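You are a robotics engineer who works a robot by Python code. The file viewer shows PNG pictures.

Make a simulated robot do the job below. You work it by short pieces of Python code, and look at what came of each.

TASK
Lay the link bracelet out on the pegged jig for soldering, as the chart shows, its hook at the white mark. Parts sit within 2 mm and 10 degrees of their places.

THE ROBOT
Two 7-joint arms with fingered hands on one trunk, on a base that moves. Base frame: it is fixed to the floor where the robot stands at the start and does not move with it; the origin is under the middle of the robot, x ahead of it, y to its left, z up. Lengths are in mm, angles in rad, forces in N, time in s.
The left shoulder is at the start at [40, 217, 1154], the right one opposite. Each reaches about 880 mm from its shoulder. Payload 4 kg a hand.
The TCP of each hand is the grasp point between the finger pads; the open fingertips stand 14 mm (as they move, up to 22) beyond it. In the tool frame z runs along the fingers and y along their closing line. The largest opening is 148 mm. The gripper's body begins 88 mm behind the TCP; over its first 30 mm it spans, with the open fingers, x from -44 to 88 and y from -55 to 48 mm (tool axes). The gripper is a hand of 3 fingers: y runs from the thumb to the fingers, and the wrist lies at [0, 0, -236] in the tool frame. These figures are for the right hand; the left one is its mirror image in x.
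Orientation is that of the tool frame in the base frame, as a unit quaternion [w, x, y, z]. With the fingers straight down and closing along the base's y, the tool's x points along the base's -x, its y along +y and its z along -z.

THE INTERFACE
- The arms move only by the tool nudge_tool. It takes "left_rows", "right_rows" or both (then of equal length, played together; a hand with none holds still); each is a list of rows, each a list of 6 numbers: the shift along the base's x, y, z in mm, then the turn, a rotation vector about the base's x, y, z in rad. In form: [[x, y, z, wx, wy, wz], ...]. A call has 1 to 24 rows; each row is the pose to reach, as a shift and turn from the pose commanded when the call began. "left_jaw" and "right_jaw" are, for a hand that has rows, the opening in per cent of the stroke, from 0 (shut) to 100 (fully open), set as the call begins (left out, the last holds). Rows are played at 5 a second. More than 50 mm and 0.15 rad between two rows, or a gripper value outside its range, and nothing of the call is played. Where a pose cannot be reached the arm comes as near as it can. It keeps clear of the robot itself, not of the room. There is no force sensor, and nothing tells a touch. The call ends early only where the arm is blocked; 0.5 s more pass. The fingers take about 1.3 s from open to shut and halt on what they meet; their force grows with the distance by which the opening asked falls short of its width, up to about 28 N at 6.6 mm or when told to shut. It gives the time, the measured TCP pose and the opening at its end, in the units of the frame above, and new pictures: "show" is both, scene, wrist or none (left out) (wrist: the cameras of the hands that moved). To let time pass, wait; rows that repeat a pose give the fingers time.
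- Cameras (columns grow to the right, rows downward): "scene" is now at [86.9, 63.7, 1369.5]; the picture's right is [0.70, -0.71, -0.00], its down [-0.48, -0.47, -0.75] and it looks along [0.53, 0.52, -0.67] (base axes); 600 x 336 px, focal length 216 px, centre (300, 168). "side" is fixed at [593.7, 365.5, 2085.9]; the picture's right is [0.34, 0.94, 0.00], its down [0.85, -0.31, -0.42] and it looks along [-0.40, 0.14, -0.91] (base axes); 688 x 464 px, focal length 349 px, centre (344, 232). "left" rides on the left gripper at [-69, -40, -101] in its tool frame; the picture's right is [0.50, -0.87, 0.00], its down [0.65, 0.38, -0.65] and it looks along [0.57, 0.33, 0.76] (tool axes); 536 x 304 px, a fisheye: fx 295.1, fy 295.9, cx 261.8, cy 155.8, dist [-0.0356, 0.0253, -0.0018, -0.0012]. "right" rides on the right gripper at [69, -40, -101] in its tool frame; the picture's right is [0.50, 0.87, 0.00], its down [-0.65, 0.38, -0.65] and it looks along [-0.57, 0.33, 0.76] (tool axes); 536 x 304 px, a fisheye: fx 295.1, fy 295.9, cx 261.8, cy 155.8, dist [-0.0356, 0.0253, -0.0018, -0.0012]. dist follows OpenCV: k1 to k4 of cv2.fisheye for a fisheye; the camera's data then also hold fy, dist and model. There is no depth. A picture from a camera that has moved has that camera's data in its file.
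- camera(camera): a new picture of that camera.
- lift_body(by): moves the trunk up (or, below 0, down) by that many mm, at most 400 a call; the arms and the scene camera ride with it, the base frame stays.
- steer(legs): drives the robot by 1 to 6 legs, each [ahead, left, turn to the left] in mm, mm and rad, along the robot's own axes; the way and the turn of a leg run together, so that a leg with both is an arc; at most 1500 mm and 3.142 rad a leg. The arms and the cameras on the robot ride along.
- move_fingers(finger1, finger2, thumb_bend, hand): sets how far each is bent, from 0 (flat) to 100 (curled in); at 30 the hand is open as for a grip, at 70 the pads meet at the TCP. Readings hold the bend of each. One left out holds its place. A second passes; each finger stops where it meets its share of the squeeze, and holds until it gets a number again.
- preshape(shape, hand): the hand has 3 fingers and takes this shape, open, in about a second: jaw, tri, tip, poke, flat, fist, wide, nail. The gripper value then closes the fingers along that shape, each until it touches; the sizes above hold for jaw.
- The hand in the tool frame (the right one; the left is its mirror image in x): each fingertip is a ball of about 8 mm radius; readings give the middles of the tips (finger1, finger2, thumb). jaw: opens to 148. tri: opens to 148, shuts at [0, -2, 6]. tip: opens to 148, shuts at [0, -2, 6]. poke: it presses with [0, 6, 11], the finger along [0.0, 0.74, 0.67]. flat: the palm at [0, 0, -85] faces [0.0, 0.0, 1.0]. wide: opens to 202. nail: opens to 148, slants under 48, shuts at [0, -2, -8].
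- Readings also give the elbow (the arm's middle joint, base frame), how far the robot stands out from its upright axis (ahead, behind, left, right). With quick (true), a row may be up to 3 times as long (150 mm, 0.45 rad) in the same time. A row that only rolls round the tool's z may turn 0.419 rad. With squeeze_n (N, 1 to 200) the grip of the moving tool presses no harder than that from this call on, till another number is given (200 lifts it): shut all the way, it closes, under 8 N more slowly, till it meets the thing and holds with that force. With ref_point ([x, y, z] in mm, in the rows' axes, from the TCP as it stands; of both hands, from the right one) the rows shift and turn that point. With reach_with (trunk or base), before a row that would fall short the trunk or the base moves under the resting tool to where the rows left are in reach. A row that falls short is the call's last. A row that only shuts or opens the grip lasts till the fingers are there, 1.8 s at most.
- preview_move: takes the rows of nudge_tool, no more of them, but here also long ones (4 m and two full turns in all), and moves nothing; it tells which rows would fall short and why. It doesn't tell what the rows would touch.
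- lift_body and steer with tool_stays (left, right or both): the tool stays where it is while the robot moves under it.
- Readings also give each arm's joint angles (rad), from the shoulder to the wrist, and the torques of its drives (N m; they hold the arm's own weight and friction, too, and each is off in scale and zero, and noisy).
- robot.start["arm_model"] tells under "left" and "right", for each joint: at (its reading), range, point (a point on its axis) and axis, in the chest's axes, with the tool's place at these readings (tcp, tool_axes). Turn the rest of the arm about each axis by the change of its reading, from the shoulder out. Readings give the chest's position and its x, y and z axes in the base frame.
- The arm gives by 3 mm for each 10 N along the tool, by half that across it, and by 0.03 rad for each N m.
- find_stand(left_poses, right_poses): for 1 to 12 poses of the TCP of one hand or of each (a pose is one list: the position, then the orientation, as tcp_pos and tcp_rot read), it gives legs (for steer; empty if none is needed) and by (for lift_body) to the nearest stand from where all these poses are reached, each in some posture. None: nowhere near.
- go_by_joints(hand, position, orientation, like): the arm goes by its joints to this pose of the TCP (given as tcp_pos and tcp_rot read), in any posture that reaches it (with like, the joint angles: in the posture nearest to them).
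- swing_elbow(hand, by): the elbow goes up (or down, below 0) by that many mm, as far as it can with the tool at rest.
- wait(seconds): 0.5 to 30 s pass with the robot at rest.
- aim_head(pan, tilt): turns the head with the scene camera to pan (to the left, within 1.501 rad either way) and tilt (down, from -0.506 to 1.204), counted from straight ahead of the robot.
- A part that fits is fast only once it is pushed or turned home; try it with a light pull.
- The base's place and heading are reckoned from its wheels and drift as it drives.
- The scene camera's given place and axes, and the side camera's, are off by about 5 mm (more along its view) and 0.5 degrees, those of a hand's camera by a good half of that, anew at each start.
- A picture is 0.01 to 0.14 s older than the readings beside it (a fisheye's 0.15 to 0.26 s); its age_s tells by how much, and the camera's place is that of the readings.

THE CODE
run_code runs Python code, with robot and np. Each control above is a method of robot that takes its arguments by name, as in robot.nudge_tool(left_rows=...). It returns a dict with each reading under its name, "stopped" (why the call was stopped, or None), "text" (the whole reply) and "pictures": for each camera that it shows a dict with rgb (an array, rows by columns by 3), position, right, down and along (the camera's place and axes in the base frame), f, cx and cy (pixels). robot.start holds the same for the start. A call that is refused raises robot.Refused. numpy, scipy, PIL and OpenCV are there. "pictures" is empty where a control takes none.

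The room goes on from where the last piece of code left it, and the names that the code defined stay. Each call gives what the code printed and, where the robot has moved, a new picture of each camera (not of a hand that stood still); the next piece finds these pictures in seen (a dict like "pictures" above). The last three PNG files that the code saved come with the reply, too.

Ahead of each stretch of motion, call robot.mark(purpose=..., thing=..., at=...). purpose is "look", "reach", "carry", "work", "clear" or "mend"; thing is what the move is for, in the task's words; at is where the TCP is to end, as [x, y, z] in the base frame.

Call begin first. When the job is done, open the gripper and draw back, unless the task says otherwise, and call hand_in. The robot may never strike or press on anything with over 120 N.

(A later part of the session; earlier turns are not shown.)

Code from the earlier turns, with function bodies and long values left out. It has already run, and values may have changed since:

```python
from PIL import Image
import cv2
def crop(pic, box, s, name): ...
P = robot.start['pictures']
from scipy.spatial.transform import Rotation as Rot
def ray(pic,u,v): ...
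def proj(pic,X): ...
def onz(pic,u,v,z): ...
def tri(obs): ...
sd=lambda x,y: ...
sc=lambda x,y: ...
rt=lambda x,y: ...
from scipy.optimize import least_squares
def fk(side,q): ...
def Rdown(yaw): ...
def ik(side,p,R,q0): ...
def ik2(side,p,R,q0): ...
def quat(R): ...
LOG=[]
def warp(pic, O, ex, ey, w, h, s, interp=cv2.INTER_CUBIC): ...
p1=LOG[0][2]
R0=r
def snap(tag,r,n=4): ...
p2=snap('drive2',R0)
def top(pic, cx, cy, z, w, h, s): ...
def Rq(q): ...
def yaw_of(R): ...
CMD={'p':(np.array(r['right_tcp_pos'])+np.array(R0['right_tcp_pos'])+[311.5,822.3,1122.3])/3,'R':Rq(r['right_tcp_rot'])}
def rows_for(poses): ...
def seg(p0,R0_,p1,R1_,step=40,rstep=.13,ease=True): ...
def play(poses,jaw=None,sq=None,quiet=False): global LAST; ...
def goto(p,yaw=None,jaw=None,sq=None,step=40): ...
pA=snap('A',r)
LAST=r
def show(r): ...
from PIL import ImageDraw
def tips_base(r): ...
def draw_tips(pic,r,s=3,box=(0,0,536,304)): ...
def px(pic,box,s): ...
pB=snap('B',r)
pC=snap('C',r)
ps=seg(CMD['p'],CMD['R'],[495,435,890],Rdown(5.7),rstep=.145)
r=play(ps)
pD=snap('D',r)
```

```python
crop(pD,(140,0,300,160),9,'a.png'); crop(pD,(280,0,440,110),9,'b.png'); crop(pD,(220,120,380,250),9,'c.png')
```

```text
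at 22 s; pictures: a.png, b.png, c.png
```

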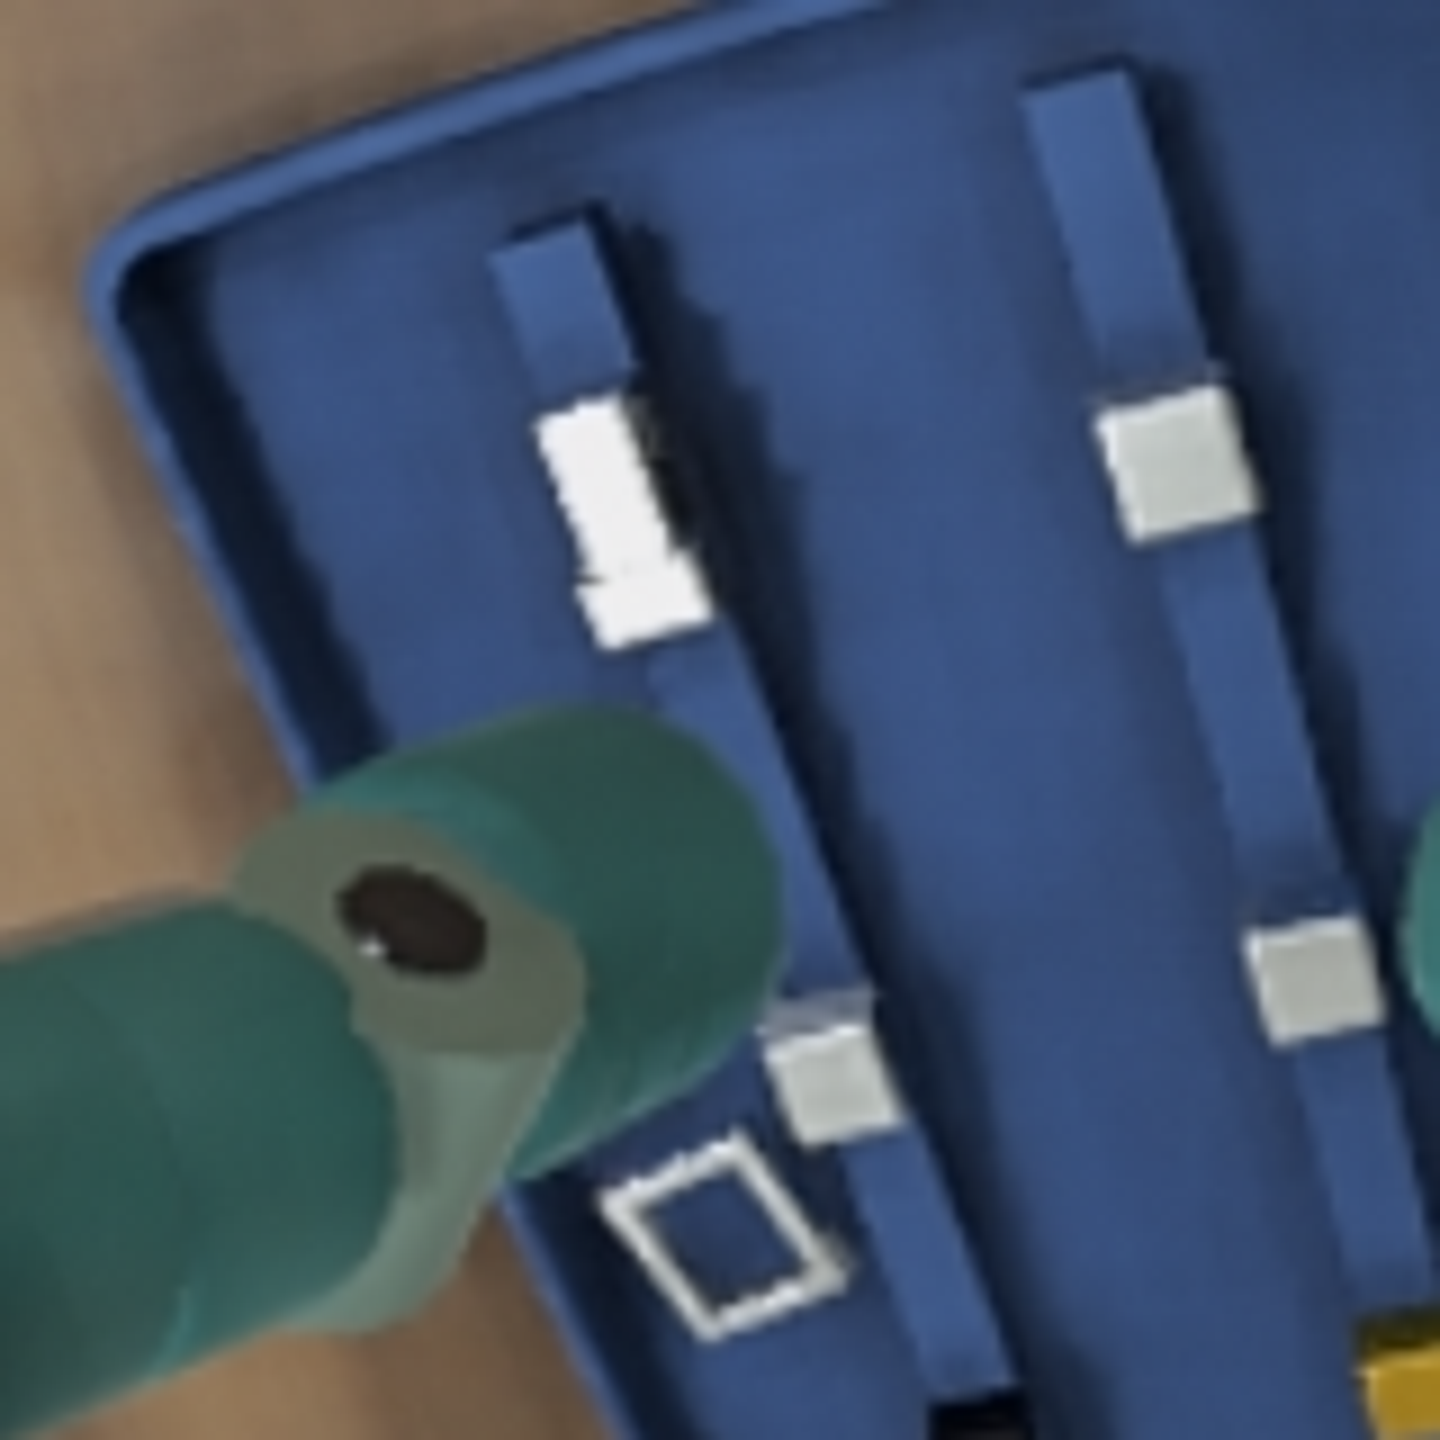

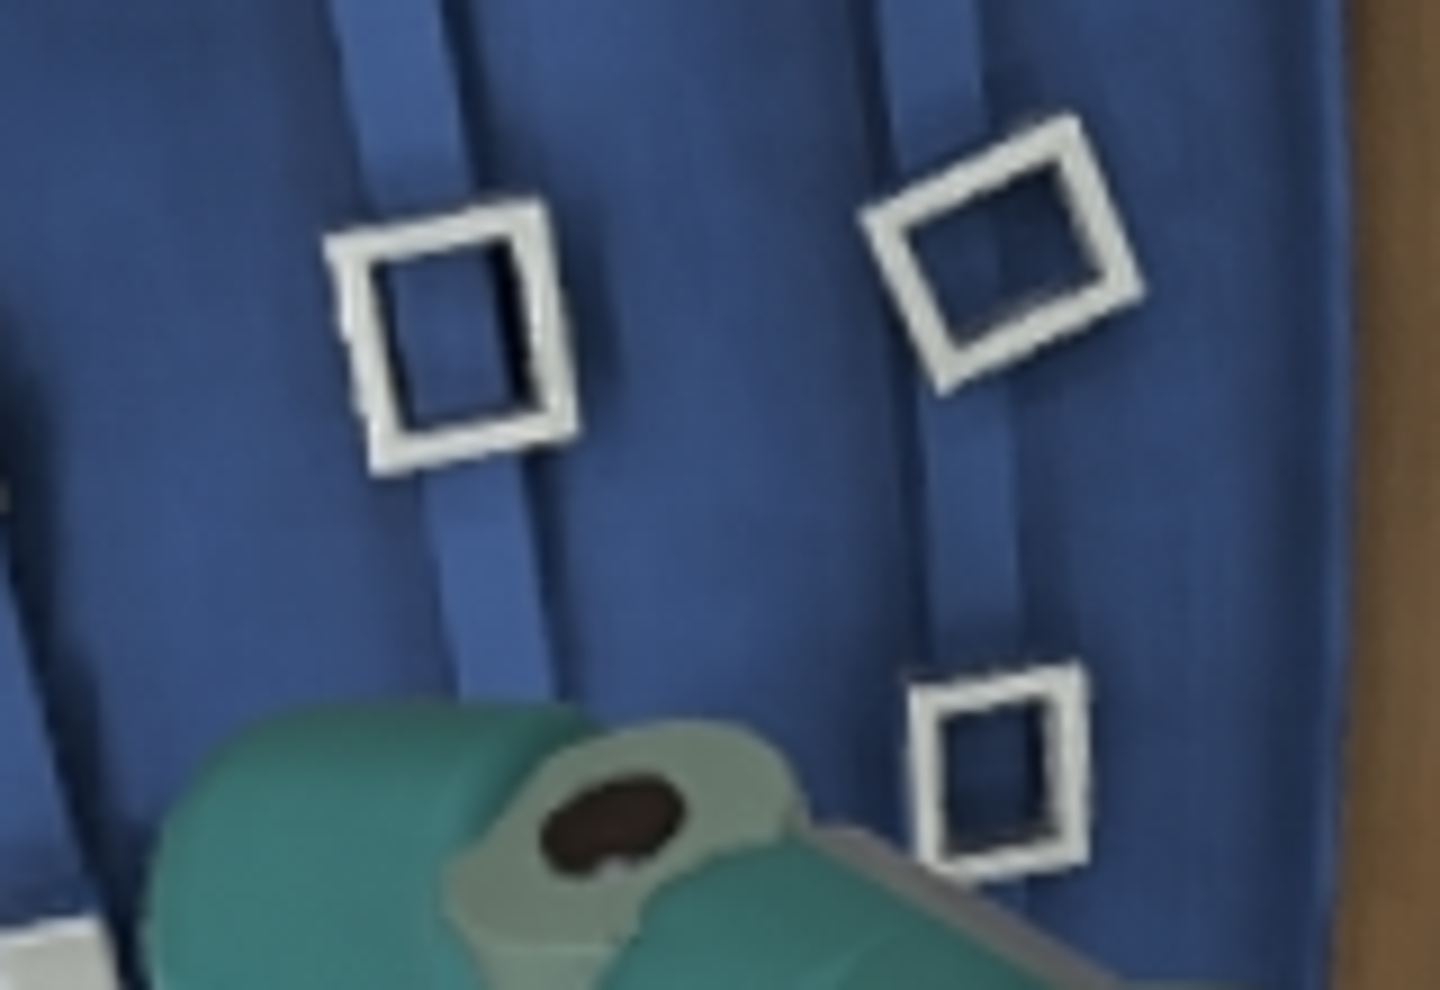

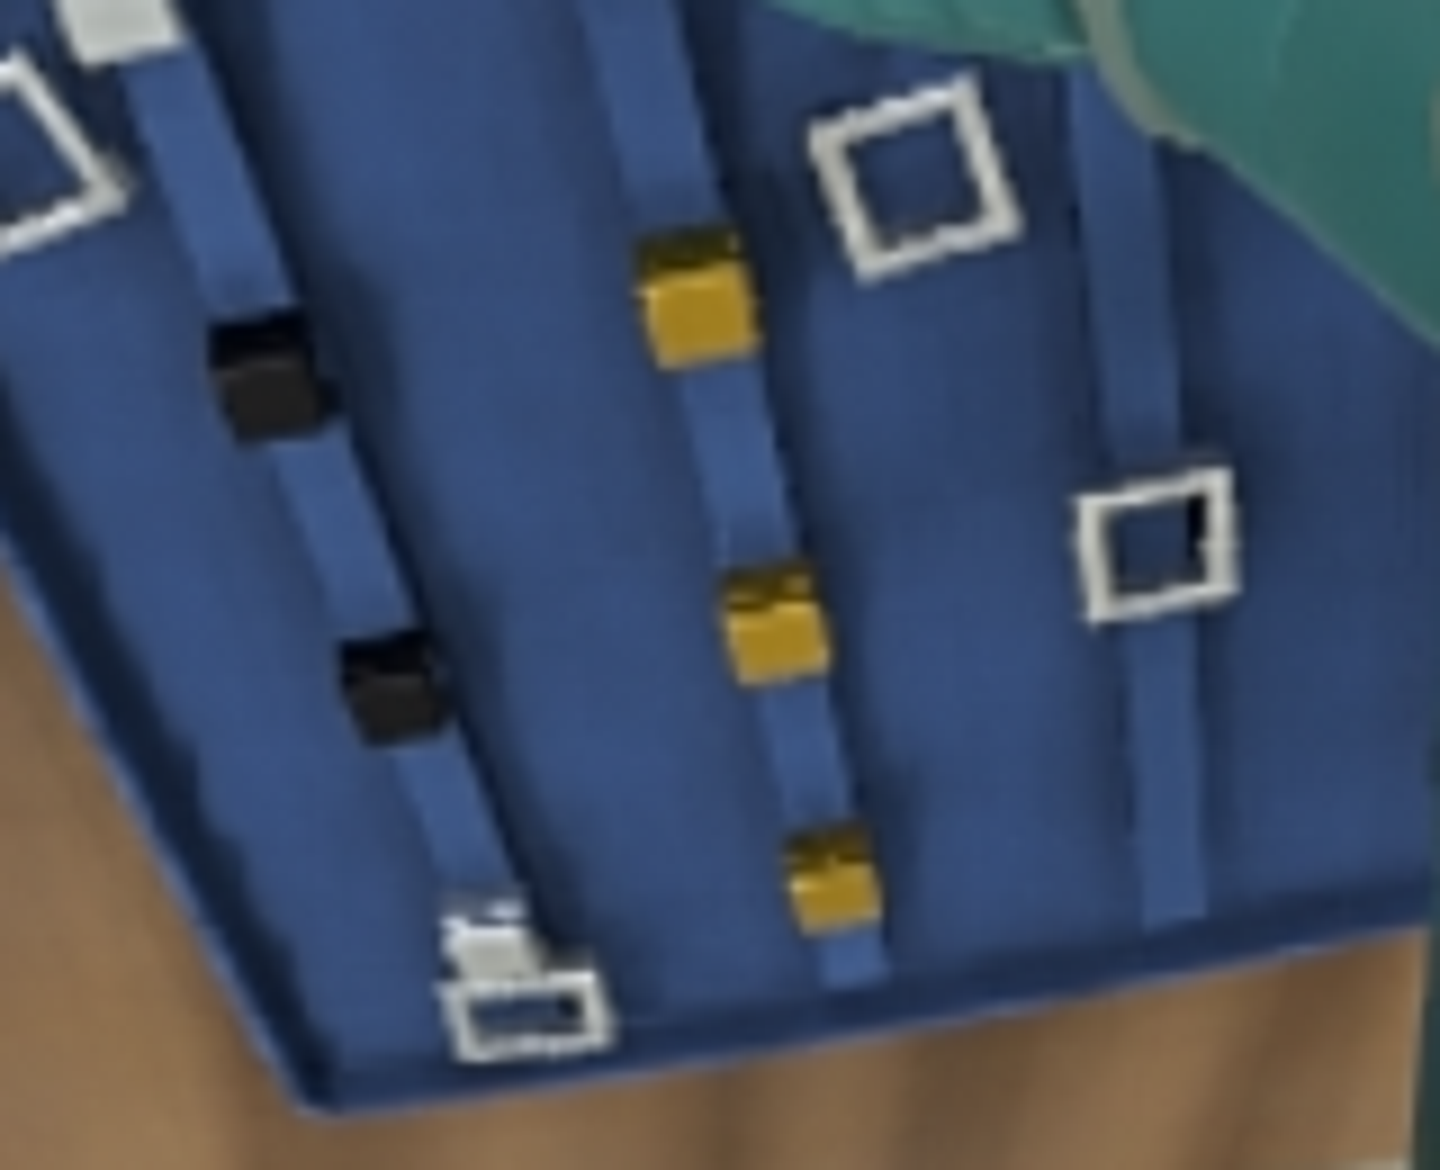

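```python
def campose(p): return np.array(p['position'],float), np.stack([p['right'],p['down'],p['along']],1)
for tag,r,p in LOG[1:]:
    c,Rc=campose(p); Rt=Rq(r['right_tcp_rot'])
    print(tag,Rt.T@(c-r['right_tcp_pos']),np.round(Rot.from_matrix(Rt.T@Rc).as_rotvec(),4).tolist())
```

```text
drive2 [  66.45  -40.02 -102.46] [-0.6474, -0.3746, 1.0032]
A [  68.82  -37.8  -101.69] [-0.6452, -0.3757, 0.9995]
A2 [  68.78  -37.9  -101.69] [-0.6451, -0.3755, 0.9996]
A3 [  68.78  -37.9  -101.69] [-0.6451, -0.3755, 0.9996]
B [  68.37  -38.88 -102.05] [-0.6449, -0.372, 1.0008]
C [  67.13  -40.48 -100.66] [-0.6451, -0.3738, 0.9977]
D [  69.42  -40.08 -101.57] [-0.6476, -0.3704, 1.0006]
at 22 s; pictures: none, as the robot has not moved
```

```python
RMN=Rot.from_rotvec([-0.6458,-0.3733,1.0003]).as_matrix(); TMN=np.array([68.9,-39.8,-101.2])
KK={k:pD[k] for k in ('f','fy','cx','cy','dist','model')}
def mkpic(c,Rc,rgb=None):
    d=dict(KK); d.update(position=c,right=Rc[:,0],down=Rc[:,1],along=Rc[:,2],rgb=rgb); return d
def toolprior(r,p):
    c,Rc=campose(p); Rt1=Rq(r['right_tcp_rot']); t1=np.array(r['right_tcp_pos'])
    Rt2=Rot.from_matrix(Rc).as_matrix()@RMN.T; t2=c-Rt2@TMN
    Rt=Rot.from_matrix([Rt1,Rt2]).mean().as_matrix()
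    return (t1+t2)/2,Rt
V={tag:(r,p) for tag,r,p in LOG}
for tag in ['drive2','A','B','C','D']:
    r,p=V[tag]; t,Rt=toolprior(r,p); print(tag,t,2*(t-r['right_tcp_pos']))
OBS=[]
def add(view,box,s,d):
    for k,(x,y) in d.items(): OBS.append((view,k,box[0]+x/s-.5,box[1]+y/s-.5))
add('B',(130,0),6,dict(w0=(799,212),w1=(969,212),w2=(958,400),w3=(803,398),r0=(645,300),r1=(768,298),b1=(988,187),b0=(435,207),p0=(712,603),p1=(718,772),p2=(725,918),p3=(731,1045),p4=(737,1158)))
add('C',(0,20),10,dict(w0=(1391,462),w1=(1422,668),w2=(1176,672),w3=(1141,476),r0=(1246,309),b1=(1462,683),p0=(833,442),p1=(604,458),p2=(398,480),p3=(212,503),p4=(48,527)))
add('A',(170,0),7,dict(p7=(400,600),p6=(400,430),p5=(400,245),p4=(400,50),b2=(228,1080),b3=(615,1097)))
add('drive2',(110,0),8,dict(p7=(840,590),p6=(760,515),p5=(675,445),p4=(592,370),p3=(510,293),p2=(425,218),p1=(342,147),p0=(257,75),b2=(1045,910),b3=(1248,745)))
add('C',(406,0),10,dict(ra0=(262,560),ra1=(249,652),rb0=(335,50),rb1=(327,150),s1=(681,170),s2=(1080,241),s3=(968,689),h0=(423,610),h1=(414,692),h2=(624,606),h3=(602,719),l0=(930,768),l1=(1075,741),l2=(1054,888),l3=(911,921)))
add('D',(140,0),9,dict(ra0=(583,218),ra1=(492,255),rb0=(1122,70),rb1=(1022,97),s1=(1178,464),s2=(1313,980),s3=(834,1085),h0=(618,393),h1=(534,425),h2=(714,617),h3=(606,652),l0=(738,1134),l1=(845,1282),l2=(707,1342),l3=(598,1200)))
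def BA(OBS,verbose=True,extra=None):
    views=sorted({o[0] for o in OBS}); pts=sorted({o[1] for o in OBS})
    pri={v:toolprior(*V[v]) for v in views}
    X0=[]
    for k in pts:
        ob=[(V[o[0]][1],o[2],o[3]) for o in OBS if o[1]==k]
        X0.append(tri(ob)[0] if len(ob)>1 else onz(*ob[0],825))
    nv=len(views)
    vi=np.array([views.index(o[0]) for o in OBS]); pi=np.array([pts.index(o[1]) for o in OBS]); uv=np.array([o[2:4] for o in OBS])
    def unpack(x):
        tm=TMN+x[:3]; Rm=RMN@Rot.from_rotvec(x[3:6]/1000).as_matrix(); T={}
        for i,v in enumerate(views):
            d=x[6+6*i:12+6*i]; T[v]=(pri[v][0]+d[:3],Rot.from_rotvec(d[3:]/1000).as_matrix()@pri[v][1])
        return tm,Rm,T,x[6+6*nv:].reshape(-1,3)
    def f(x):
        tm,Rm,T,X=unpack(x); res=np.zeros((len(OBS),2))
        for i,v in enumerate(views):
            t,R=T[v]; m=vi==i
            res[m]=proj(mkpic(t+R@tm,R@Rm),X[pi[m]])-uv[m]
        D=dict(zip(pts,X))
        ex=extra(D) if extra else []
        return np.r_[res.ravel()/.35,x[:3]/2.5,x[3:6]/5,(x[6:6+6*nv].reshape(-1,6)/[.6,.6,.6,2,2,2]).ravel(),ex]
    s=least_squares(f,np.r_[np.zeros(6+6*nv),np.ravel(X0)])
    tm,Rm,T,X=unpack(s.x); C=np.linalg.inv(s.jac.T@s.jac)
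    if verbose:
        print('mount',s.x[:6],'sd',np.sqrt(np.diag(C))[:6],'rms px',np.sqrt(np.mean(s.fun[:2*len(OBS)]**2))*.35)
        for i,v in enumerate(views): print(v,s.x[6+6*i:12+6*i])
    return tm,Rm,T,dict(zip(pts,X))
def extra(D):
    e=[]
    for g in (['w0','w1','w2','w3'],['b0','b1','b2','b3'],['r0','r1'],['p%d'%i for i in range(8)],['ra0','ra1','rb0','rb1'],['s1','s2','s3'],['l0','l1','l2','l3']):
        z=np.array([D[k][2] for k in g]); e+=list((z-z.mean())/.2)
    return e
TM,RM,TT,PT=BA(OBS,extra=extra)
for k,v in PT.items(): print(k,v)
```

```text
drive2 [ 311.81  822.23 1123.1 ] [2.63 0.66 1.39]
A [406.13 829.11 932.27] [-1.54  1.01  0.54]
B [427.59 698.28 882.67] [-0.61  0.77  0.75]
C [428.44 588.76 891.42] [-1.33  1.32 -0.56]
D [491.91 433.08 891.19] [0.43 0.56 0.38]
mount [ 0.95  1.04  0.05 -1.25 -1.7  -0.98] sd [0.75 0.61 2.5  2.91 2.77 2.65] rms px 0.181785841906798
A [-0.07 -0.55 -0.72 -1.98  0.02 -0.48]
B [ 0.01  0.29 -0.25  0.77 -0.2   1.33]
C [-0.11  0.14  0.1   0.33  0.6  -2.65]
D [ 0.1  -0.01  0.47 -0.05  0.07  0.44]
drive2 [ 0.06  0.13  0.4   0.67 -0.44  1.22]
b0 [462.73 671.14 814.15]
b1 [408.43 668.78 814.09]
b2 [455.73 939.1  814.19]
b3 [400.56 937.36 814.17]
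h0 [460.03 454.27 815.02]
h1 [453.8  452.77 815.73]
h2 [465.2  436.66 816.49]
h3 [456.68 435.04 817.37]
l0 [458.64 384.42 806.98]
l1 [466.01 367.46 807.02]
l2 [452.21 361.13 807.05]
l3 [444.75 378.08 807.01]
p0 [434.66 709.33 828.11]
p1 [434.13 730.34 828.07]
p2 [433.42 751.06 828.11]
p3 [432.77 771.93 828.11]
p4 [432.2  792.73 828.21]
p5 [431.69 813.76 828.14]
p6 [430.92 834.71 828.12]
p7 [430.5  855.43 828.13]
r0 [441.2  678.44 822.64]
r1 [429.49 678.24 822.64]
ra0 [458.34 466.1  809.37]
ra1 [451.21 464.21 809.36]
rb0 [496.83 473.69 809.35]
rb1 [489.78 472.06 809.38]
s1 [498.91 445.94 816.02]
s2 [507.65 402.45 815.97]
s3 [468.94 394.73 815.99]
w0 [426.69 671.85 815.21]
w1 [410.23 671.25 815.16]
w2 [409.85 691.68 815.23]
w3 [425.76 692.02 815.23]
at 22 s; pictures: none, as the robot has not moved
```

```python
from scipy import ndimage as ndi
def cal(tag=None,r=None,p=None,T=None):
    if tag is not None: r,p=V[tag]
    if T is None: T=TT[tag] if tag in TT else toolprior(r,p)
    d=mkpic(T[0]+T[1]@TM,T[1]@RM,p['rgb']); d['T']=T; return d
K_=np.array([[KK['f'],0,KK['cx']],[0,KK['fy'],KK['cy']],[0,0,1.]])
gu,gv=np.meshgrid(np.arange(536.),np.arange(304.))
_xy=cv2.fisheye.undistortPoints(np.stack([gu,gv],-1).reshape(-1,1,2),K_,np.array(KK['dist'],float)).reshape(304,536,2)
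RAYS=np.concatenate([_xy,np.ones((304,536,1))],-1); RAYS/=np.linalg.norm(RAYS,axis=-1,keepdims=True)
def Rz(a): return Rot.from_euler('z',a).as_matrix()
def sdbox(a,b,L,W): return np.maximum(np.abs(a)-L/2,np.abs(b)-W/2)
DIM={'link':[18.4,15.2,2.25],'saddle':[10.0,9.5],'hook':[18.5,9.2,6.5,5.2]}
def sdf(kind,a,b,dim):
    if kind=='link': return np.maximum(sdbox(a,b,dim[0],dim[1]),-sdbox(a,b,dim[0]-2*dim[2],dim[1]-2*dim[2]))
    if kind=='saddle': return sdbox(a,b,dim[0],dim[1])
    L,W,w,h=dim  # head at +a
    return np.minimum(sdbox(a,b,L,w),sdbox(a-(L-h)/2,b,h,W))
def outline(kind,dim):
    def rc(L,W,c=0): return np.array([[c-L/2,-W/2,0],[c+L/2,-W/2,0],[c+L/2,W/2,0],[c-L/2,W/2,0],[c-L/2,-W/2,0]])
    if kind=='link': return [rc(dim[0],dim[1]),rc(dim[0]-2*dim[2],dim[1]-2*dim[2])]
    if kind=='saddle': return [rc(*dim[:2])]
    return [rc(dim[0],dim[2]),rc(dim[3],dim[1],(dim[0]-dim[3])/2)]
def feat(rgb,col):
    x=rgb.astype(float)
    if col=='gold': return np.minimum(x[...,0],x[...,1]*1.2)-x[...,2]
    if col=='black': return -x.max(-1)
    return x.min(-1)
def fingermask(rgb):
    x=rgb.astype(float); R,G,B=x[...,0],x[...,1],x[...,2]
    return ndi.binary_opening((G>R+14)&(G>B-14),iterations=1)
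def fit_part(pic,kind,p0,R0,col='silver',free=(0,1,5),dim=None,fitdim=False,prior=None,band=1.6):
    dim=np.array(DIM[kind] if dim is None else dim,float)
    c,Rc=campose(pic); D=RAYS@Rc.T; F=feat(pic['rgb'],col); fm=ndi.binary_dilation(fingermask(pic['rgb']))
    p=np.array(p0,float); R=R0.copy(); free=list(free)
    def plane(d,p,R):
        n=R[:,2]; X=c+d*(((p-c)@n)/(d@n))[...,None]-p; return X@R[:,0],X@R[:,1]
    mmpp=np.linalg.norm(p-c)/295
    for blur,bd in ((2.5,band+3),(1.2,band+1),(0,band),(0,band)):
        Fb=ndi.gaussian_filter(F,blur) if blur else F
        a,b=plane(D,p,R); s=sdf(kind,a,b,dim); u,v=proj(pic,p)[0]
        m=(s<bd)&(np.hypot(gu-u,gv-v)<45)&~fm
        d=D[m]; y=Fb[m]; sig=np.hypot(blur,.62)*mmpp
        def un(x):
            dd=np.zeros(6); dd[free]=x[:len(free)]
            dm=dim+x[len(free)+2:] if (fitdim and not blur) else dim
            return p+dd[:3],Rot.from_rotvec(dd[3:]/10).as_matrix()@R,dm
        def f(x):
            pp,RR,dm=un(x); a,b=plane(d,pp,RR); fg,bg=x[len(free):len(free)+2]
            from scipy.special import ndtr
            bx=lambda L,W,c0=0:(ndtr((L/2-(a-c0))/sig)-ndtr((-L/2-(a-c0))/sig))*(ndtr((W/2-b)/sig)-ndtr((-W/2-b)/sig))
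            if kind=='link': M=bx(dm[0],dm[1])-bx(dm[0]-2*dm[2],dm[1]-2*dm[2])
            elif kind=='saddle': M=bx(dm[0],dm[1])
            else: M=bx(dm[0]-dm[3],dm[2],-dm[3]/2)+bx(dm[3],dm[1],(dm[0]-dm[3])/2)
            res=(bg+(fg-bg)*M-y)/15
            return np.r_[res,prior(pp,RR)] if prior else res
        x0=np.r_[np.zeros(len(free)),np.percentile(y,90),np.percentile(y,25),np.zeros(len(dim) if (fitdim and not blur) else 0)]
        sol=least_squares(f,x0,loss='soft_l1',x_scale=np.r_[np.ones(len(free)),20,20,np.ones(len(x0)-len(free)-2)])
        p,R,dim=un(sol.x)
    return dict(kind=kind,p=p,R=R,dim=dim,yaw=np.arctan2(R[1,0],R[0,0]),rms=np.sqrt(np.mean(sol.fun**2))*15,con=sol.x[len(free)]-sol.x[len(free)+1],n=int(m.sum()))
def overlay(pic,parts,box,s,lines=(),pts=()):
    im=Image.fromarray(pic['rgb']).crop(box); im=im.resize((im.width*s,im.height*s),Image.BICUBIC); d=ImageDraw.Draw(im)
    tp=lambda X:[tuple(q) for q in (proj(pic,X)+.5-np.array(box[:2]))*s]
    for P_ in parts:
        for o in outline(P_['kind'],P_['dim']): d.line(tp(P_['p']+o@P_['R'].T),fill=(255,0,0))
    for L in lines: d.line(tp(L),fill=(0,255,0))
    for X in pts:
        u,v=tp(X)[0]; d.ellipse([u-2,v-2,u+2,v+2],fill=(255,255,0))
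    return im
cD=cal('D'); cC=cal('C')
LK={}
for k,(u,v,z,yaw) in dict(L5=(990,111,812.9,1.75),L1=(1175,84,812.9,.35),L2=(1172,257,812.9,1.75),L7=(965,418,807,1.9),L9=(662,412,807,2.0),L6=(1045,541,812.9,1.75),L8=(835,697,812.9,.15)).items():
    LK[k]=fit_part(cD,'link',onz(cD,u/3-.5,v/3-.5,z),Rz(yaw),fitdim=True); q=LK[k]
    print(k,q['p'],round(np.degrees(q['yaw']),1),q['dim'],round(q['rms'],1),round(q['con']))
SD={}
for k,(u,v,col) in dict(S1=(812,155,'silver'),S2=(857,326,'silver'),S3=(698,361,'silver'),G1=(893,463,'gold'),G2=(918,571,'gold'),G3=(937,658,'gold'),B1=(750,490,'black'),B2=(792,593,'black'),S4=(823,677,'silver')).items():
    SD[k]=fit_part(cD,'saddle',onz(cD,u/3-.5,v/3-.5,816),Rz(1.77),col=col,fitdim=True); q=SD[k]; q['col']=col
    print(k,q['p'],round(np.degrees(q['yaw']),1),q['dim'],round(q['rms'],1),round(q['con']))
HK=fit_part(cD,'hook',onz(cD,627/3-.5,173/3-.5,816),Rz(1.77+np.pi),fitdim=True); print(HK)
overlay(cD,list(LK.values())+list(SD.values())+[HK],(170,0,430,250),5).save('a.png')
```

```text
L5 [537.59 453.76 812.9 ] 101.8 [18.72 15.76  2.48] 13.6 159
L1 [579.14 462.17 812.9 ] 29.9 [18.72 15.83  2.6 ] 11.3 153
L2 [585.19 417.94 812.9 ] 101.6 [18.85 15.69  2.63] 17.3 142
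L7 [536.69 365.96 807.  ] 109.1 [18.83 15.73  2.69] 13.7 133
L9 [455.45 372.81 807.  ] 113.3 [18.62 15.56  2.52] 15.3 141
L6 [564.04 322.88 812.9 ] 101.6 [19.05 16.05  2.79] 15.1 135
L8 [498.99 246.57 812.9 ] -83.6 [17.49 19.24  3.84] 29.6 113
S1 [498.76 446.03 816.  ] 102.2 [10.23  9.18] 12.3 146
S2 [507.56 402.42 816.  ] 101.6 [10.47  9.32] 10.7 128
S3 [468.74 395.17 816.  ] 100.5 [11.42  8.84] 19.4 135
G1 [516.47 359.6  816.  ] 101.2 [10.52  8.76] 16.5 115
G2 [525.05 317.24 816.  ] 101.2 [13.54  8.93] 17.7 120
G3 [533.78 273.69 816.  ] 102.3 [12.76  8.41] 16.3 104
B1 [478.91 354.15 816.  ] 99.7 [14.33 11.45] 11.4 63
B2 [487.89 311.47 816.  ] 99.9 [15.86 12.14] 12.3 68
S4 [495.32 263.72 816.  ] 100.5 [16.95  9.15] 27.8 103
{'kind': 'hook', 'p': array([458.87, 444.62, 816.  ]), 'R': array([[ 0.18,  0.98,  0.  ],
       [-0.98,  0.18,  0.  ],
       [ 0.  ,  0.  ,  1.  ]]), 'dim': array([18.68,  8.7 ,  6.39,  5.47]), 'yaw': np.float64(-1.3867925648884207), 'rms': np.float64(10.722779558127424), 'con': np.float64(187.80212363687647), 'n': 494}
at 22 s; pictures: a.png
```

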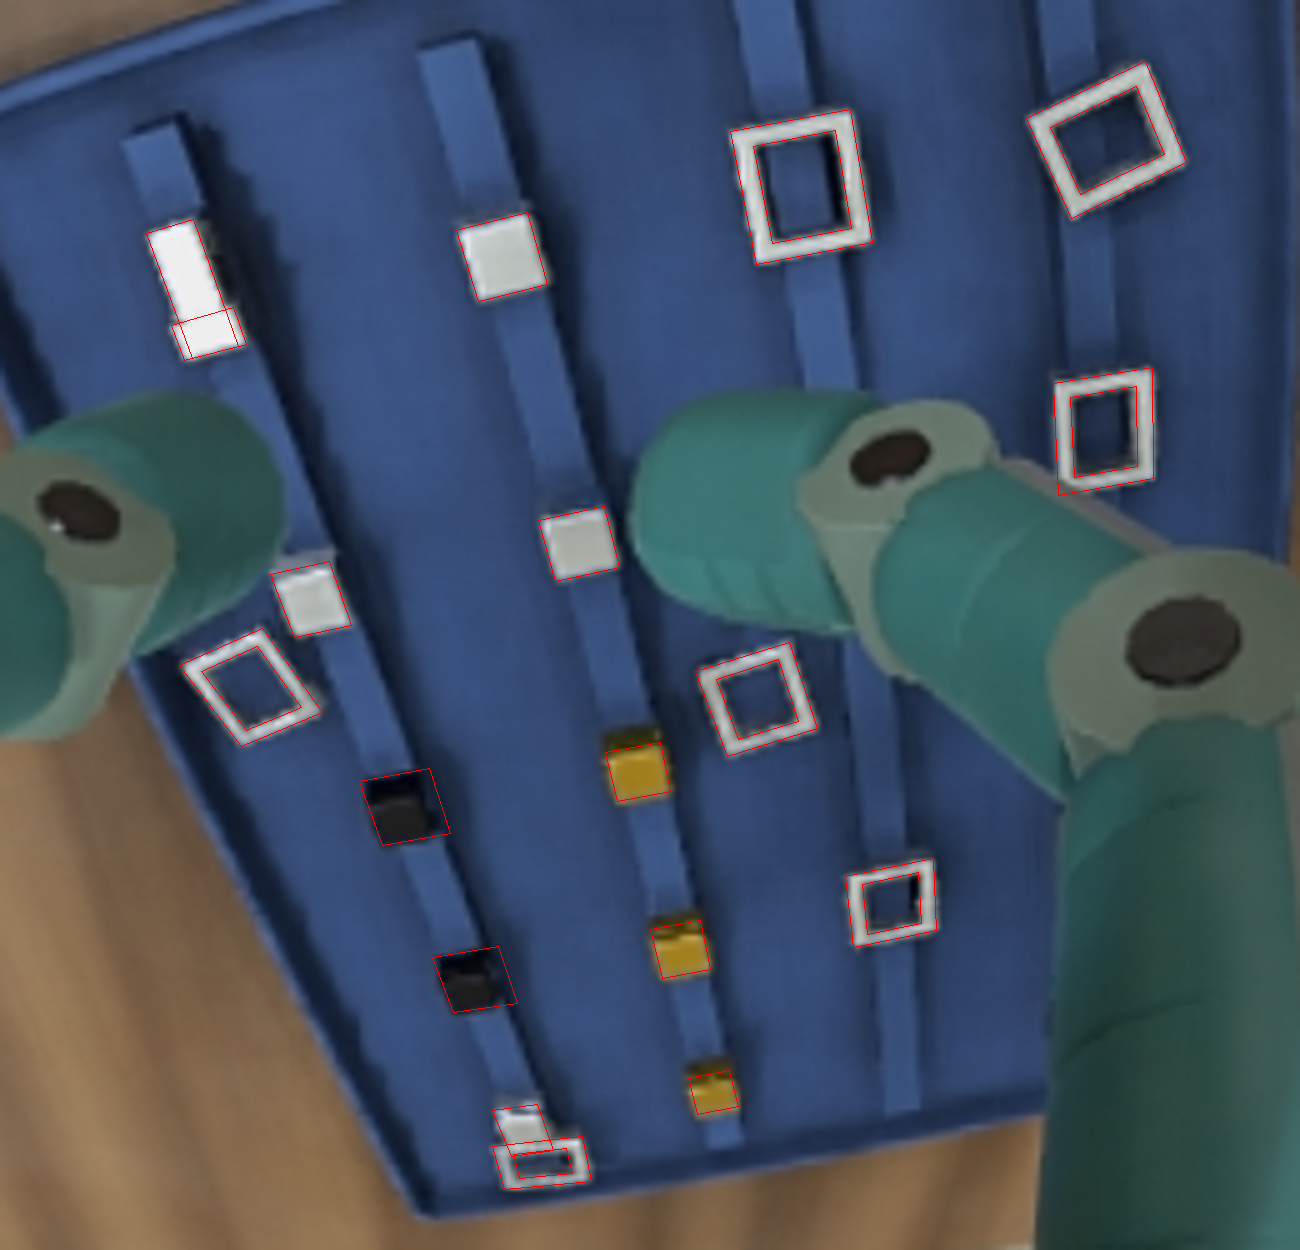

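```python
DIM['link']=[18.7,15.75,2.55]; DIM['saddle']=[10.25,9.2]; DIM['hook']=[18.7,8.7,6.4,5.5]
U=np.array([.8660254,-.5,0]); Vv=np.array([.5,.8660254,0]); W=np.array([0,0,1.]); UVW=np.stack([U,Vv,W],0)
def toolpic(p): return mkpic(TM,RM,p['rgb'])
def tips_overlay(p,r,box=(170,50,360,150),s=8,rad=8):
    tp=toolpic(p); L=[]
    for T in np.array(r['right_fingertips']):
        d=T-TM; n=np.linalg.norm(d); d=d/n; e1=np.cross(d,[0,0,1]); e1/=np.linalg.norm(e1); e2=np.cross(d,e1)
        a=np.linspace(0,2*np.pi,50)[:,None]; L.append(T+rad*(np.cos(a)*e1+np.sin(a)*e2))
    return overlay(tp,[],box,s,lines=L,pts=list(np.array(r['right_fingertips'])))
a=tips_overlay(pC,V['C'][0]); b=tips_overlay(pA,V['A'][0],box=(170,75,360,230))
a.save('a.png'); b.save('b.png')
print(np.array(V['C'][0]['right_fingertips'])@UVW.T, np.array(V['A'][0]['right_fingertips'])@UVW.T)
def inner(p):
    x=p['rgb'].astype(float); g=(x[...,1]-x[...,0])/(x.sum(-1)+20)*3   # teal-ness
    out=[]
    for sgn,rg in ((1,range(262,190,-1)),(-1,range(262,335))):
        best=None
        for row in range(85,125):
            for u in rg:
                if g[row,u]>.2 and g[row,u-sgn]>.2:
                    t=u+sgn*(g[row,u]-.2)/max(g[row,u]-g[row,u+sgn],1e-3)
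                    if best is None or sgn*t>sgn*best[0]: best=(t,row)
                    break
        out.append(best)
    return out
o=inner(pC); print(o)
for u,v in o:
    c,d=ray(toolpic(pC),u,v); X=c+d*(6-c[2])/d[2]; print(UVW@X)
```

```text
[[  12.43   24.27    5.8 ]
 [-111.56    0.02  -13.7 ]
 [  13.38  -22.18    6.1 ]] [[ 11.58  19.74  -8.5 ]
 [-21.74   0.26  -8.7 ]
 [ 12.08 -19.93  -8.2 ]]
[(np.float64(226.1367934665807), 104), (np.float64(296.3207395856538), 104)]
[ 15.83 -14.02   6.  ]
[15.86 15.7   6.  ]
at 22 s; pictures: a.png, b.png
```

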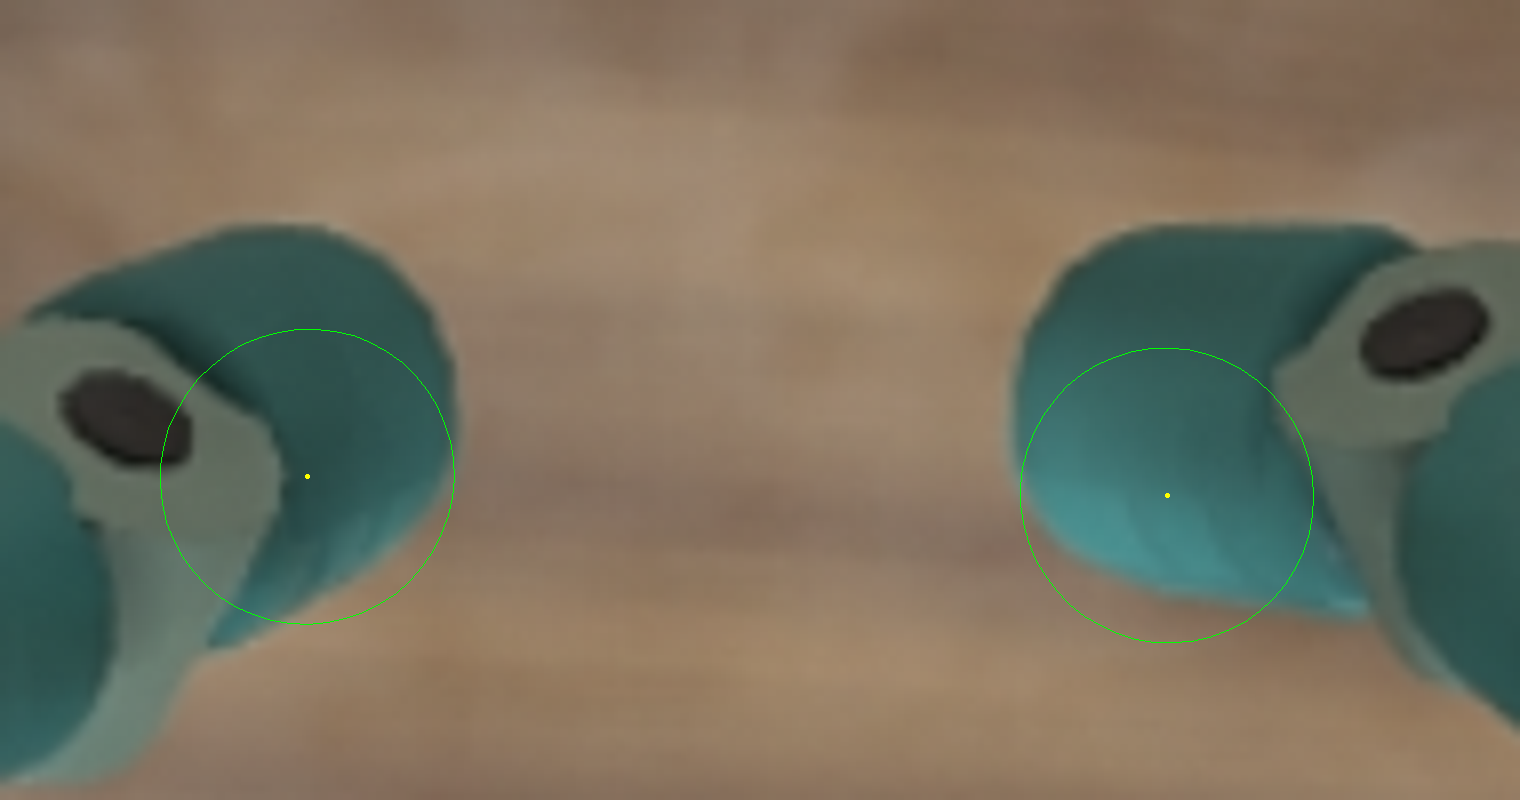

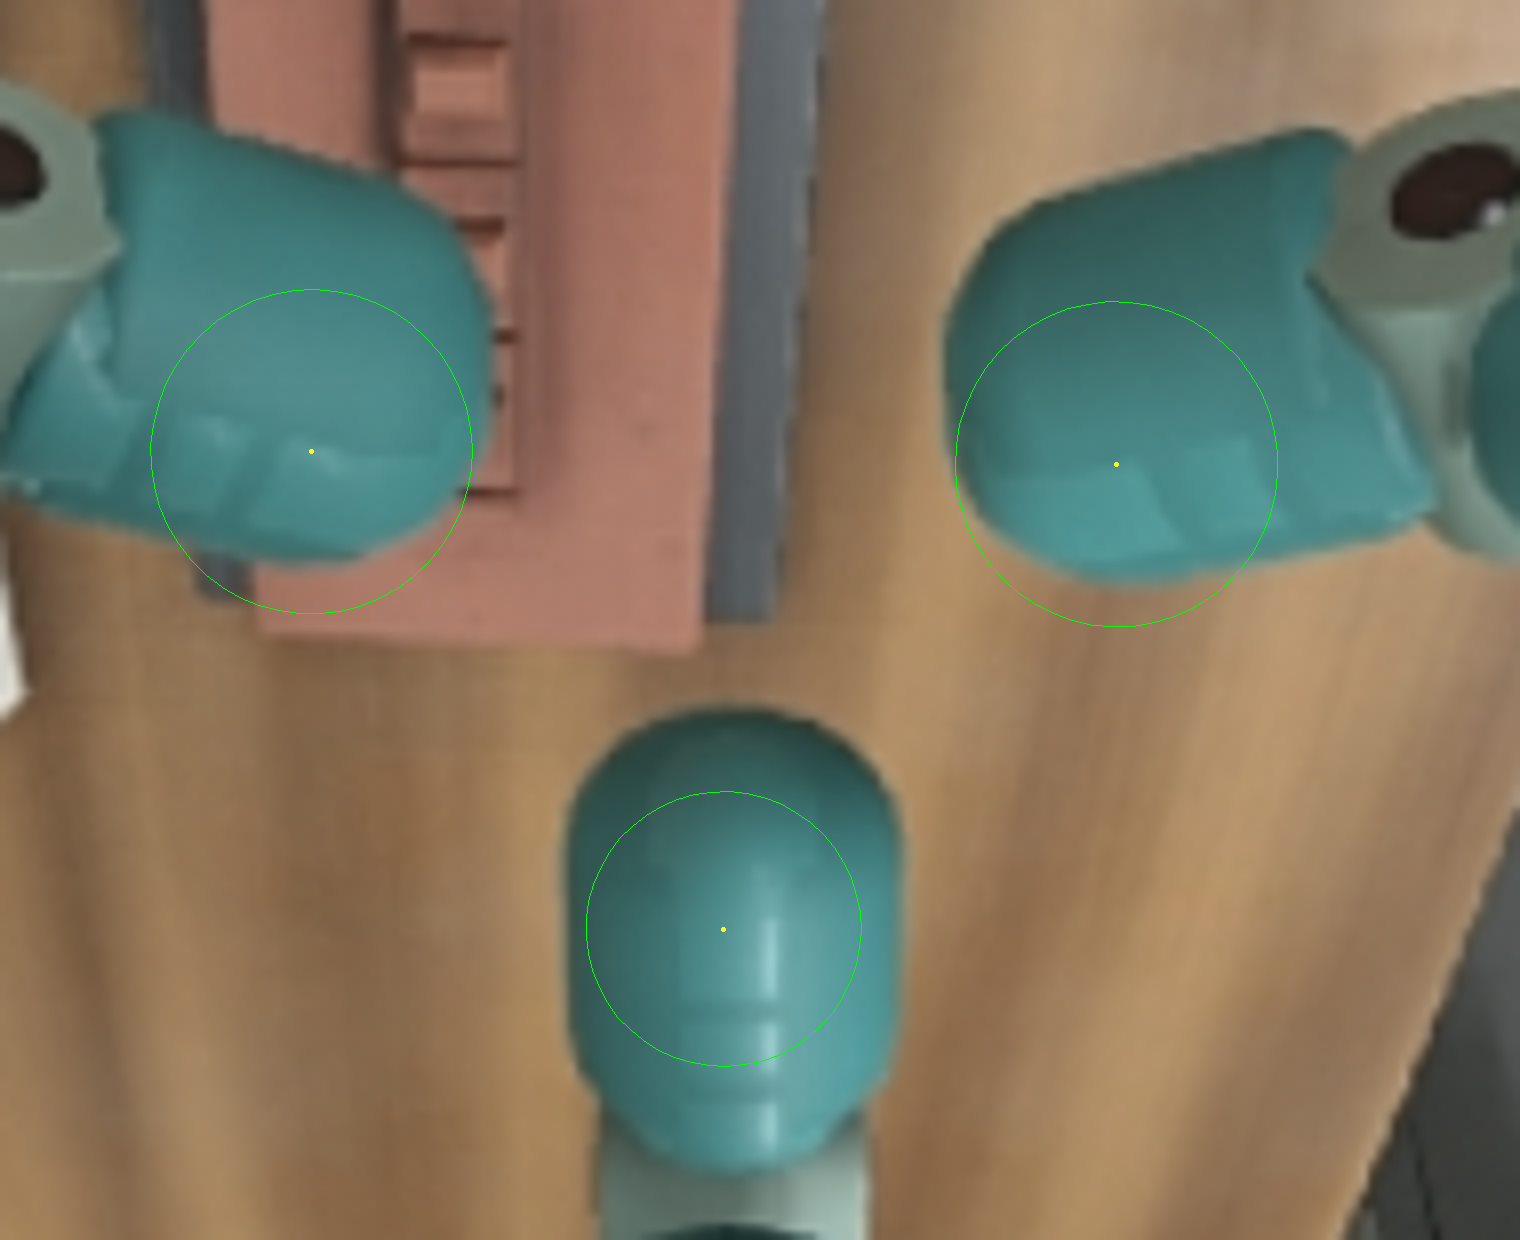

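```python
def tipcone(p,c0,rad,a0,a1):
    x=p['rgb'].astype(float); g=(x[...,1]-x[...,0])/(x.sum(-1)+20)*3
    c=np.array(c0,float)
    for it in range(3):
        pts=[]
        for a in np.radians(np.linspace(a0,a1,40)):
            e=np.array([np.cos(a),-np.sin(a)]); t=np.arange(rad*.6,rad*1.4,.1)
            q=c+t[:,None]*e; val=ndi.map_coordinates(g,[q[:,1],q[:,0]],order=1)
            th=(np.median(val[:20])+np.median(val[-20:]))/2; i=np.argmax(val<th); pts.append(q[i])
        pts=np.array(pts); A=np.c_[2*pts,np.ones(len(pts))]; s=np.linalg.lstsq(A,(pts**2).sum(1),rcond=None)[0]
        c=s[:2]; rad=np.sqrt(s[2]+c@c)
    D=np.array([ray(toolpic(p),*q)[1] for q in pts]); n=np.linalg.lstsq(D,np.ones(len(D)),rcond=None)[0]
    ax=n/np.linalg.norm(n); half=np.arccos(1/np.linalg.norm(n))
    return ax,half,np.std(np.arccos(D@ax))*295
def rep(name,p,c0,rad,a0,a1,az,read):
    ax,half,e=tipcone(p,c0,rad,a0,a1); er=np.array([np.cos(az),np.sin(az),0]); n=np.array([-er[1],er[0],0])
    out=f'{name}: read r {np.hypot(*read[:2]):.1f} z {read[2]} | '
    if abs(ax@n)>.1:
        t=-(TM@n)/(ax@n); X=TM+t*ax; out+=f'plane: r {X@er:.1f} z {X[2]:.1f} rho {t*np.sin(half):.2f} | '
    t=9.5/np.sin(half); X=TM+t*ax; out+=f'rho9.5: r {X@er:.1f} side {X@n:.1f} z {X[2]:.1f} fit {e:.2f}px'
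    print(out)
az=np.radians([30,150,-90]); ft=V['C'][0]['right_fingertips']
for p in (pC,pD):
    rep('jaw th',p,(205.7,99),21,-45,100,az[2],ft[2]); rep('jaw f1',p,(317.6,100),22,95,250,az[0],ft[0])
ft=V['A'][0]['right_fingertips']
rep('nail th',pA,(208,121),23,-90,65,az[2],ft[2]); rep('nail f1',pA,(311,123),23,110,270,az[0],ft[0]); rep('nail f2',pA,(261.3,184),21,10,170,az[1],ft[1])
ft=R0['right_fingertips']
for p in (p1,p2):
    rep('open f1',p,(427,53),20,50,210,az[0],ft[0]); 
rep('open th',p2,(95,53),20,-25,120,az[2],ft[2]); rep('open th',P['right'],(95,53),20,-25,120,az[2],ft[2]); rep('open f2',p2,(261.3,234),15,0,180,az[1],ft[1])
```

```text
jaw th: read r 25.9 z 6.1 | plane: r 28.8 z 11.3 rho 10.33 | rho9.5: r 29.6 side 5.6 z 2.2 fit 0.22px
jaw f1: read r 27.3 z 5.8 | plane: r 30.3 z 10.1 rho 10.22 | rho9.5: r 31.0 side -4.8 z 2.2 fit 0.38px
jaw th: read r 25.9 z 6.1 | plane: r 29.1 z 10.6 rho 10.64 | rho9.5: r 30.1 side 7.5 z -1.4 fit 0.76px
jaw f1: read r 27.3 z 5.8 | plane: r 28.5 z 11.6 rho 9.36 | rho9.5: r 28.3 side 1.1 z 13.3 fit 1.24px
nail th: read r 23.3 z -8.2 | plane: r 25.0 z -1.1 rho 10.52 | rho9.5: r 26.4 side 6.8 z -10.8 fit 0.48px
nail f1: read r 22.9 z -8.5 | plane: r 25.0 z -2.9 rho 10.32 | rho9.5: r 26.3 side -5.5 z -10.8 fit 0.40px
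nail f2: read r 21.7 z -8.7 | rho9.5: r 14.0 side -0.9 z -12.2 fit 0.25px
open f1: read r 81.9 z 5.4 | plane: r 85.2 z 9.2 rho 10.08 | rho9.5: r 82.7 side -3.9 z 2.9 fit 0.19px
open f1: read r 81.9 z 5.4 | plane: r 85.3 z 9.5 rho 9.93 | rho9.5: r 83.4 side -3.0 z 4.7 fit 0.22px
open th: read r 81.8 z 6.0 | plane: r 84.7 z 11.5 rho 9.90 | rho9.5: r 82.9 side 2.8 z 6.9 fit 0.48px
open th: read r 81.8 z 6.0 | plane: r 84.5 z 10.6 rho 10.23 | rho9.5: r 81.3 side 5.0 z 2.7 fit 0.09px
open f2: read r 81.9 z 6.8 | rho9.5: r 73.9 side -0.4 z 2.1 fit 0.13px
at 22 s; pictures: none, as the robot has not moved
```

```python
ZC=10.6; V0=0.85; RHO=10.1
def Rpsi(psi): return Rdown(psi+np.radians(240))
def psi_of(R): u=R@U; return np.arctan2(u[1],u[0])
def ucontact(w,h): return (w+2*np.sqrt(RHO**2-h**2))/np.sqrt(3)/2
def pinch_pose(xy,zc,psi,u0):
    R=Rpsi(psi); return np.array([xy[0],xy[1],zc])-R@(u0*U+V0*Vv+ZC*W),R
CH0=np.array([501,546.,803]); CHU=np.array([.5,.005,.866]); CHE=np.array([-.02,1,0])
HP=[(np.array([80,s,w])@UVW,18) for s in (-12,12) for w in (-101,-125)]+[(np.array([r*np.cos(a),r*np.sin(a),w]),rr) for a in np.radians([30,-90]) for r,w,rr in ((29,10,10),(42,-8,11),(58,-32,14),(45,-90,16))]+[(np.array([-r,0,w])@UVW,12) for r,w in ((114,-9),(90,-45),(50,-90))]+[(np.array([0,0,w]),55) for w in (-120,-180,-236)]
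def chart_clear(poses):
    m=1e9
    for p,R in poses:
        for q,rr in HP:
            d=p+R@q-CH0; a=np.clip(d@CHU,0,305); b=np.clip(d@CHE,0,400); m=min(m,np.linalg.norm(d-a*CHU-b*CHE)-rr)
    return m
def meas_err(r,p):
    t,R=toolprior(r,p); return t-CMD['p'],Rot.from_matrix(R@CMD['R'].T).as_rotvec()
BIAS=np.array([-1.5,-1.6,1.6]); NV=[0]
def look(tag):
    NV[0]+=1; tag=f'{NV[0]}{tag}'; p=snap(tag,LAST,n=3); V[tag]=(LAST,p); c=cal(tag); c['tag']=tag; c['cmd']=(CMD['p'].copy(),CMD['R'].copy()); return c
def path(way,Rend,step=42,rstep=.14,slow_end=True,rot_span=(0.05,.9)):
    # smooth curve from the commanded pose through the corner points `way`
    pts=np.array([CMD['p']]+[np.array(w,float) for w in way])
    for it in range(3):
        if len(pts)<3: break
        new=[pts[0]]
        for i in range(1,len(pts)-1):
            a,b,c=pts[i-1],pts[i],pts[i+1]; cut=(30,10,4)[it]
            new+=[b+(a-b)*min(.4,cut/np.linalg.norm(a-b)),b+(c-b)*min(.4,cut/np.linalg.norm(c-b))]
        pts=np.array(new+[pts[-1]])
    s=np.r_[0,np.cumsum(np.linalg.norm(np.diff(pts,axis=0),axis=1))]; L=s[-1]
    rv=Rot.from_matrix(Rend@CMD['R'].T).as_rotvec(); ang=np.linalg.norm(rv)
    for n in range(2,25):
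        w=np.ones(n); w[0]=.4
        if n>3: w[1]=.75; w[-2]=.75
        w[-1]=.35; t=np.cumsum(w)/w.sum()
        tr=np.clip((t-rot_span[0])/(rot_span[1]-rot_span[0]),0,1)
        if np.diff(np.r_[0,t]).max()*L<=step and np.diff(np.r_[0,tr]).max()*ang<=rstep: break
    return [(np.array([np.interp(a*L,s,pts[:,k]) for k in range(3)]),Rot.from_rotvec(rv*b).as_matrix()@CMD['R']) for a,b in zip(t,tr)]
q=LK['L5']; pg,Rg=pinch_pose(q['p'],814.9,q['yaw'],ucontact(15.4,2))
robot.mark(purpose="reach", thing="link 1 in the tray", at=[float(v) for v in pg])
ps=path([pg+[0,0,22]-BIAS],Rg,step=30); print(len(ps),chart_clear(ps+[(pg,Rg)]))
r=play(ps,sq=5); c=look('L5h')
f=fit_part(c,'link',q['p'],q['R']); print(f['p'],np.degrees(f['yaw']),f['rms'],c['T'][0]-CMD['p'])
overlay(c,[f],(170,0,360,150),7).save('a.png')
```

```text
4 21.722574196734925
t 23.2 tcp [540.2, 442.1, 847.8] err [-0.13 -3.14  1.9 ] rot err(mrad) [-6. -5. -5.] gap 31.2 stopped None
[539.85 454.12 812.9 ] 101.42587017023789 13.330090336423655 [ 0.38 -3.13  1.88]
at 23 s; pictures: scene, right, side, a.png
```

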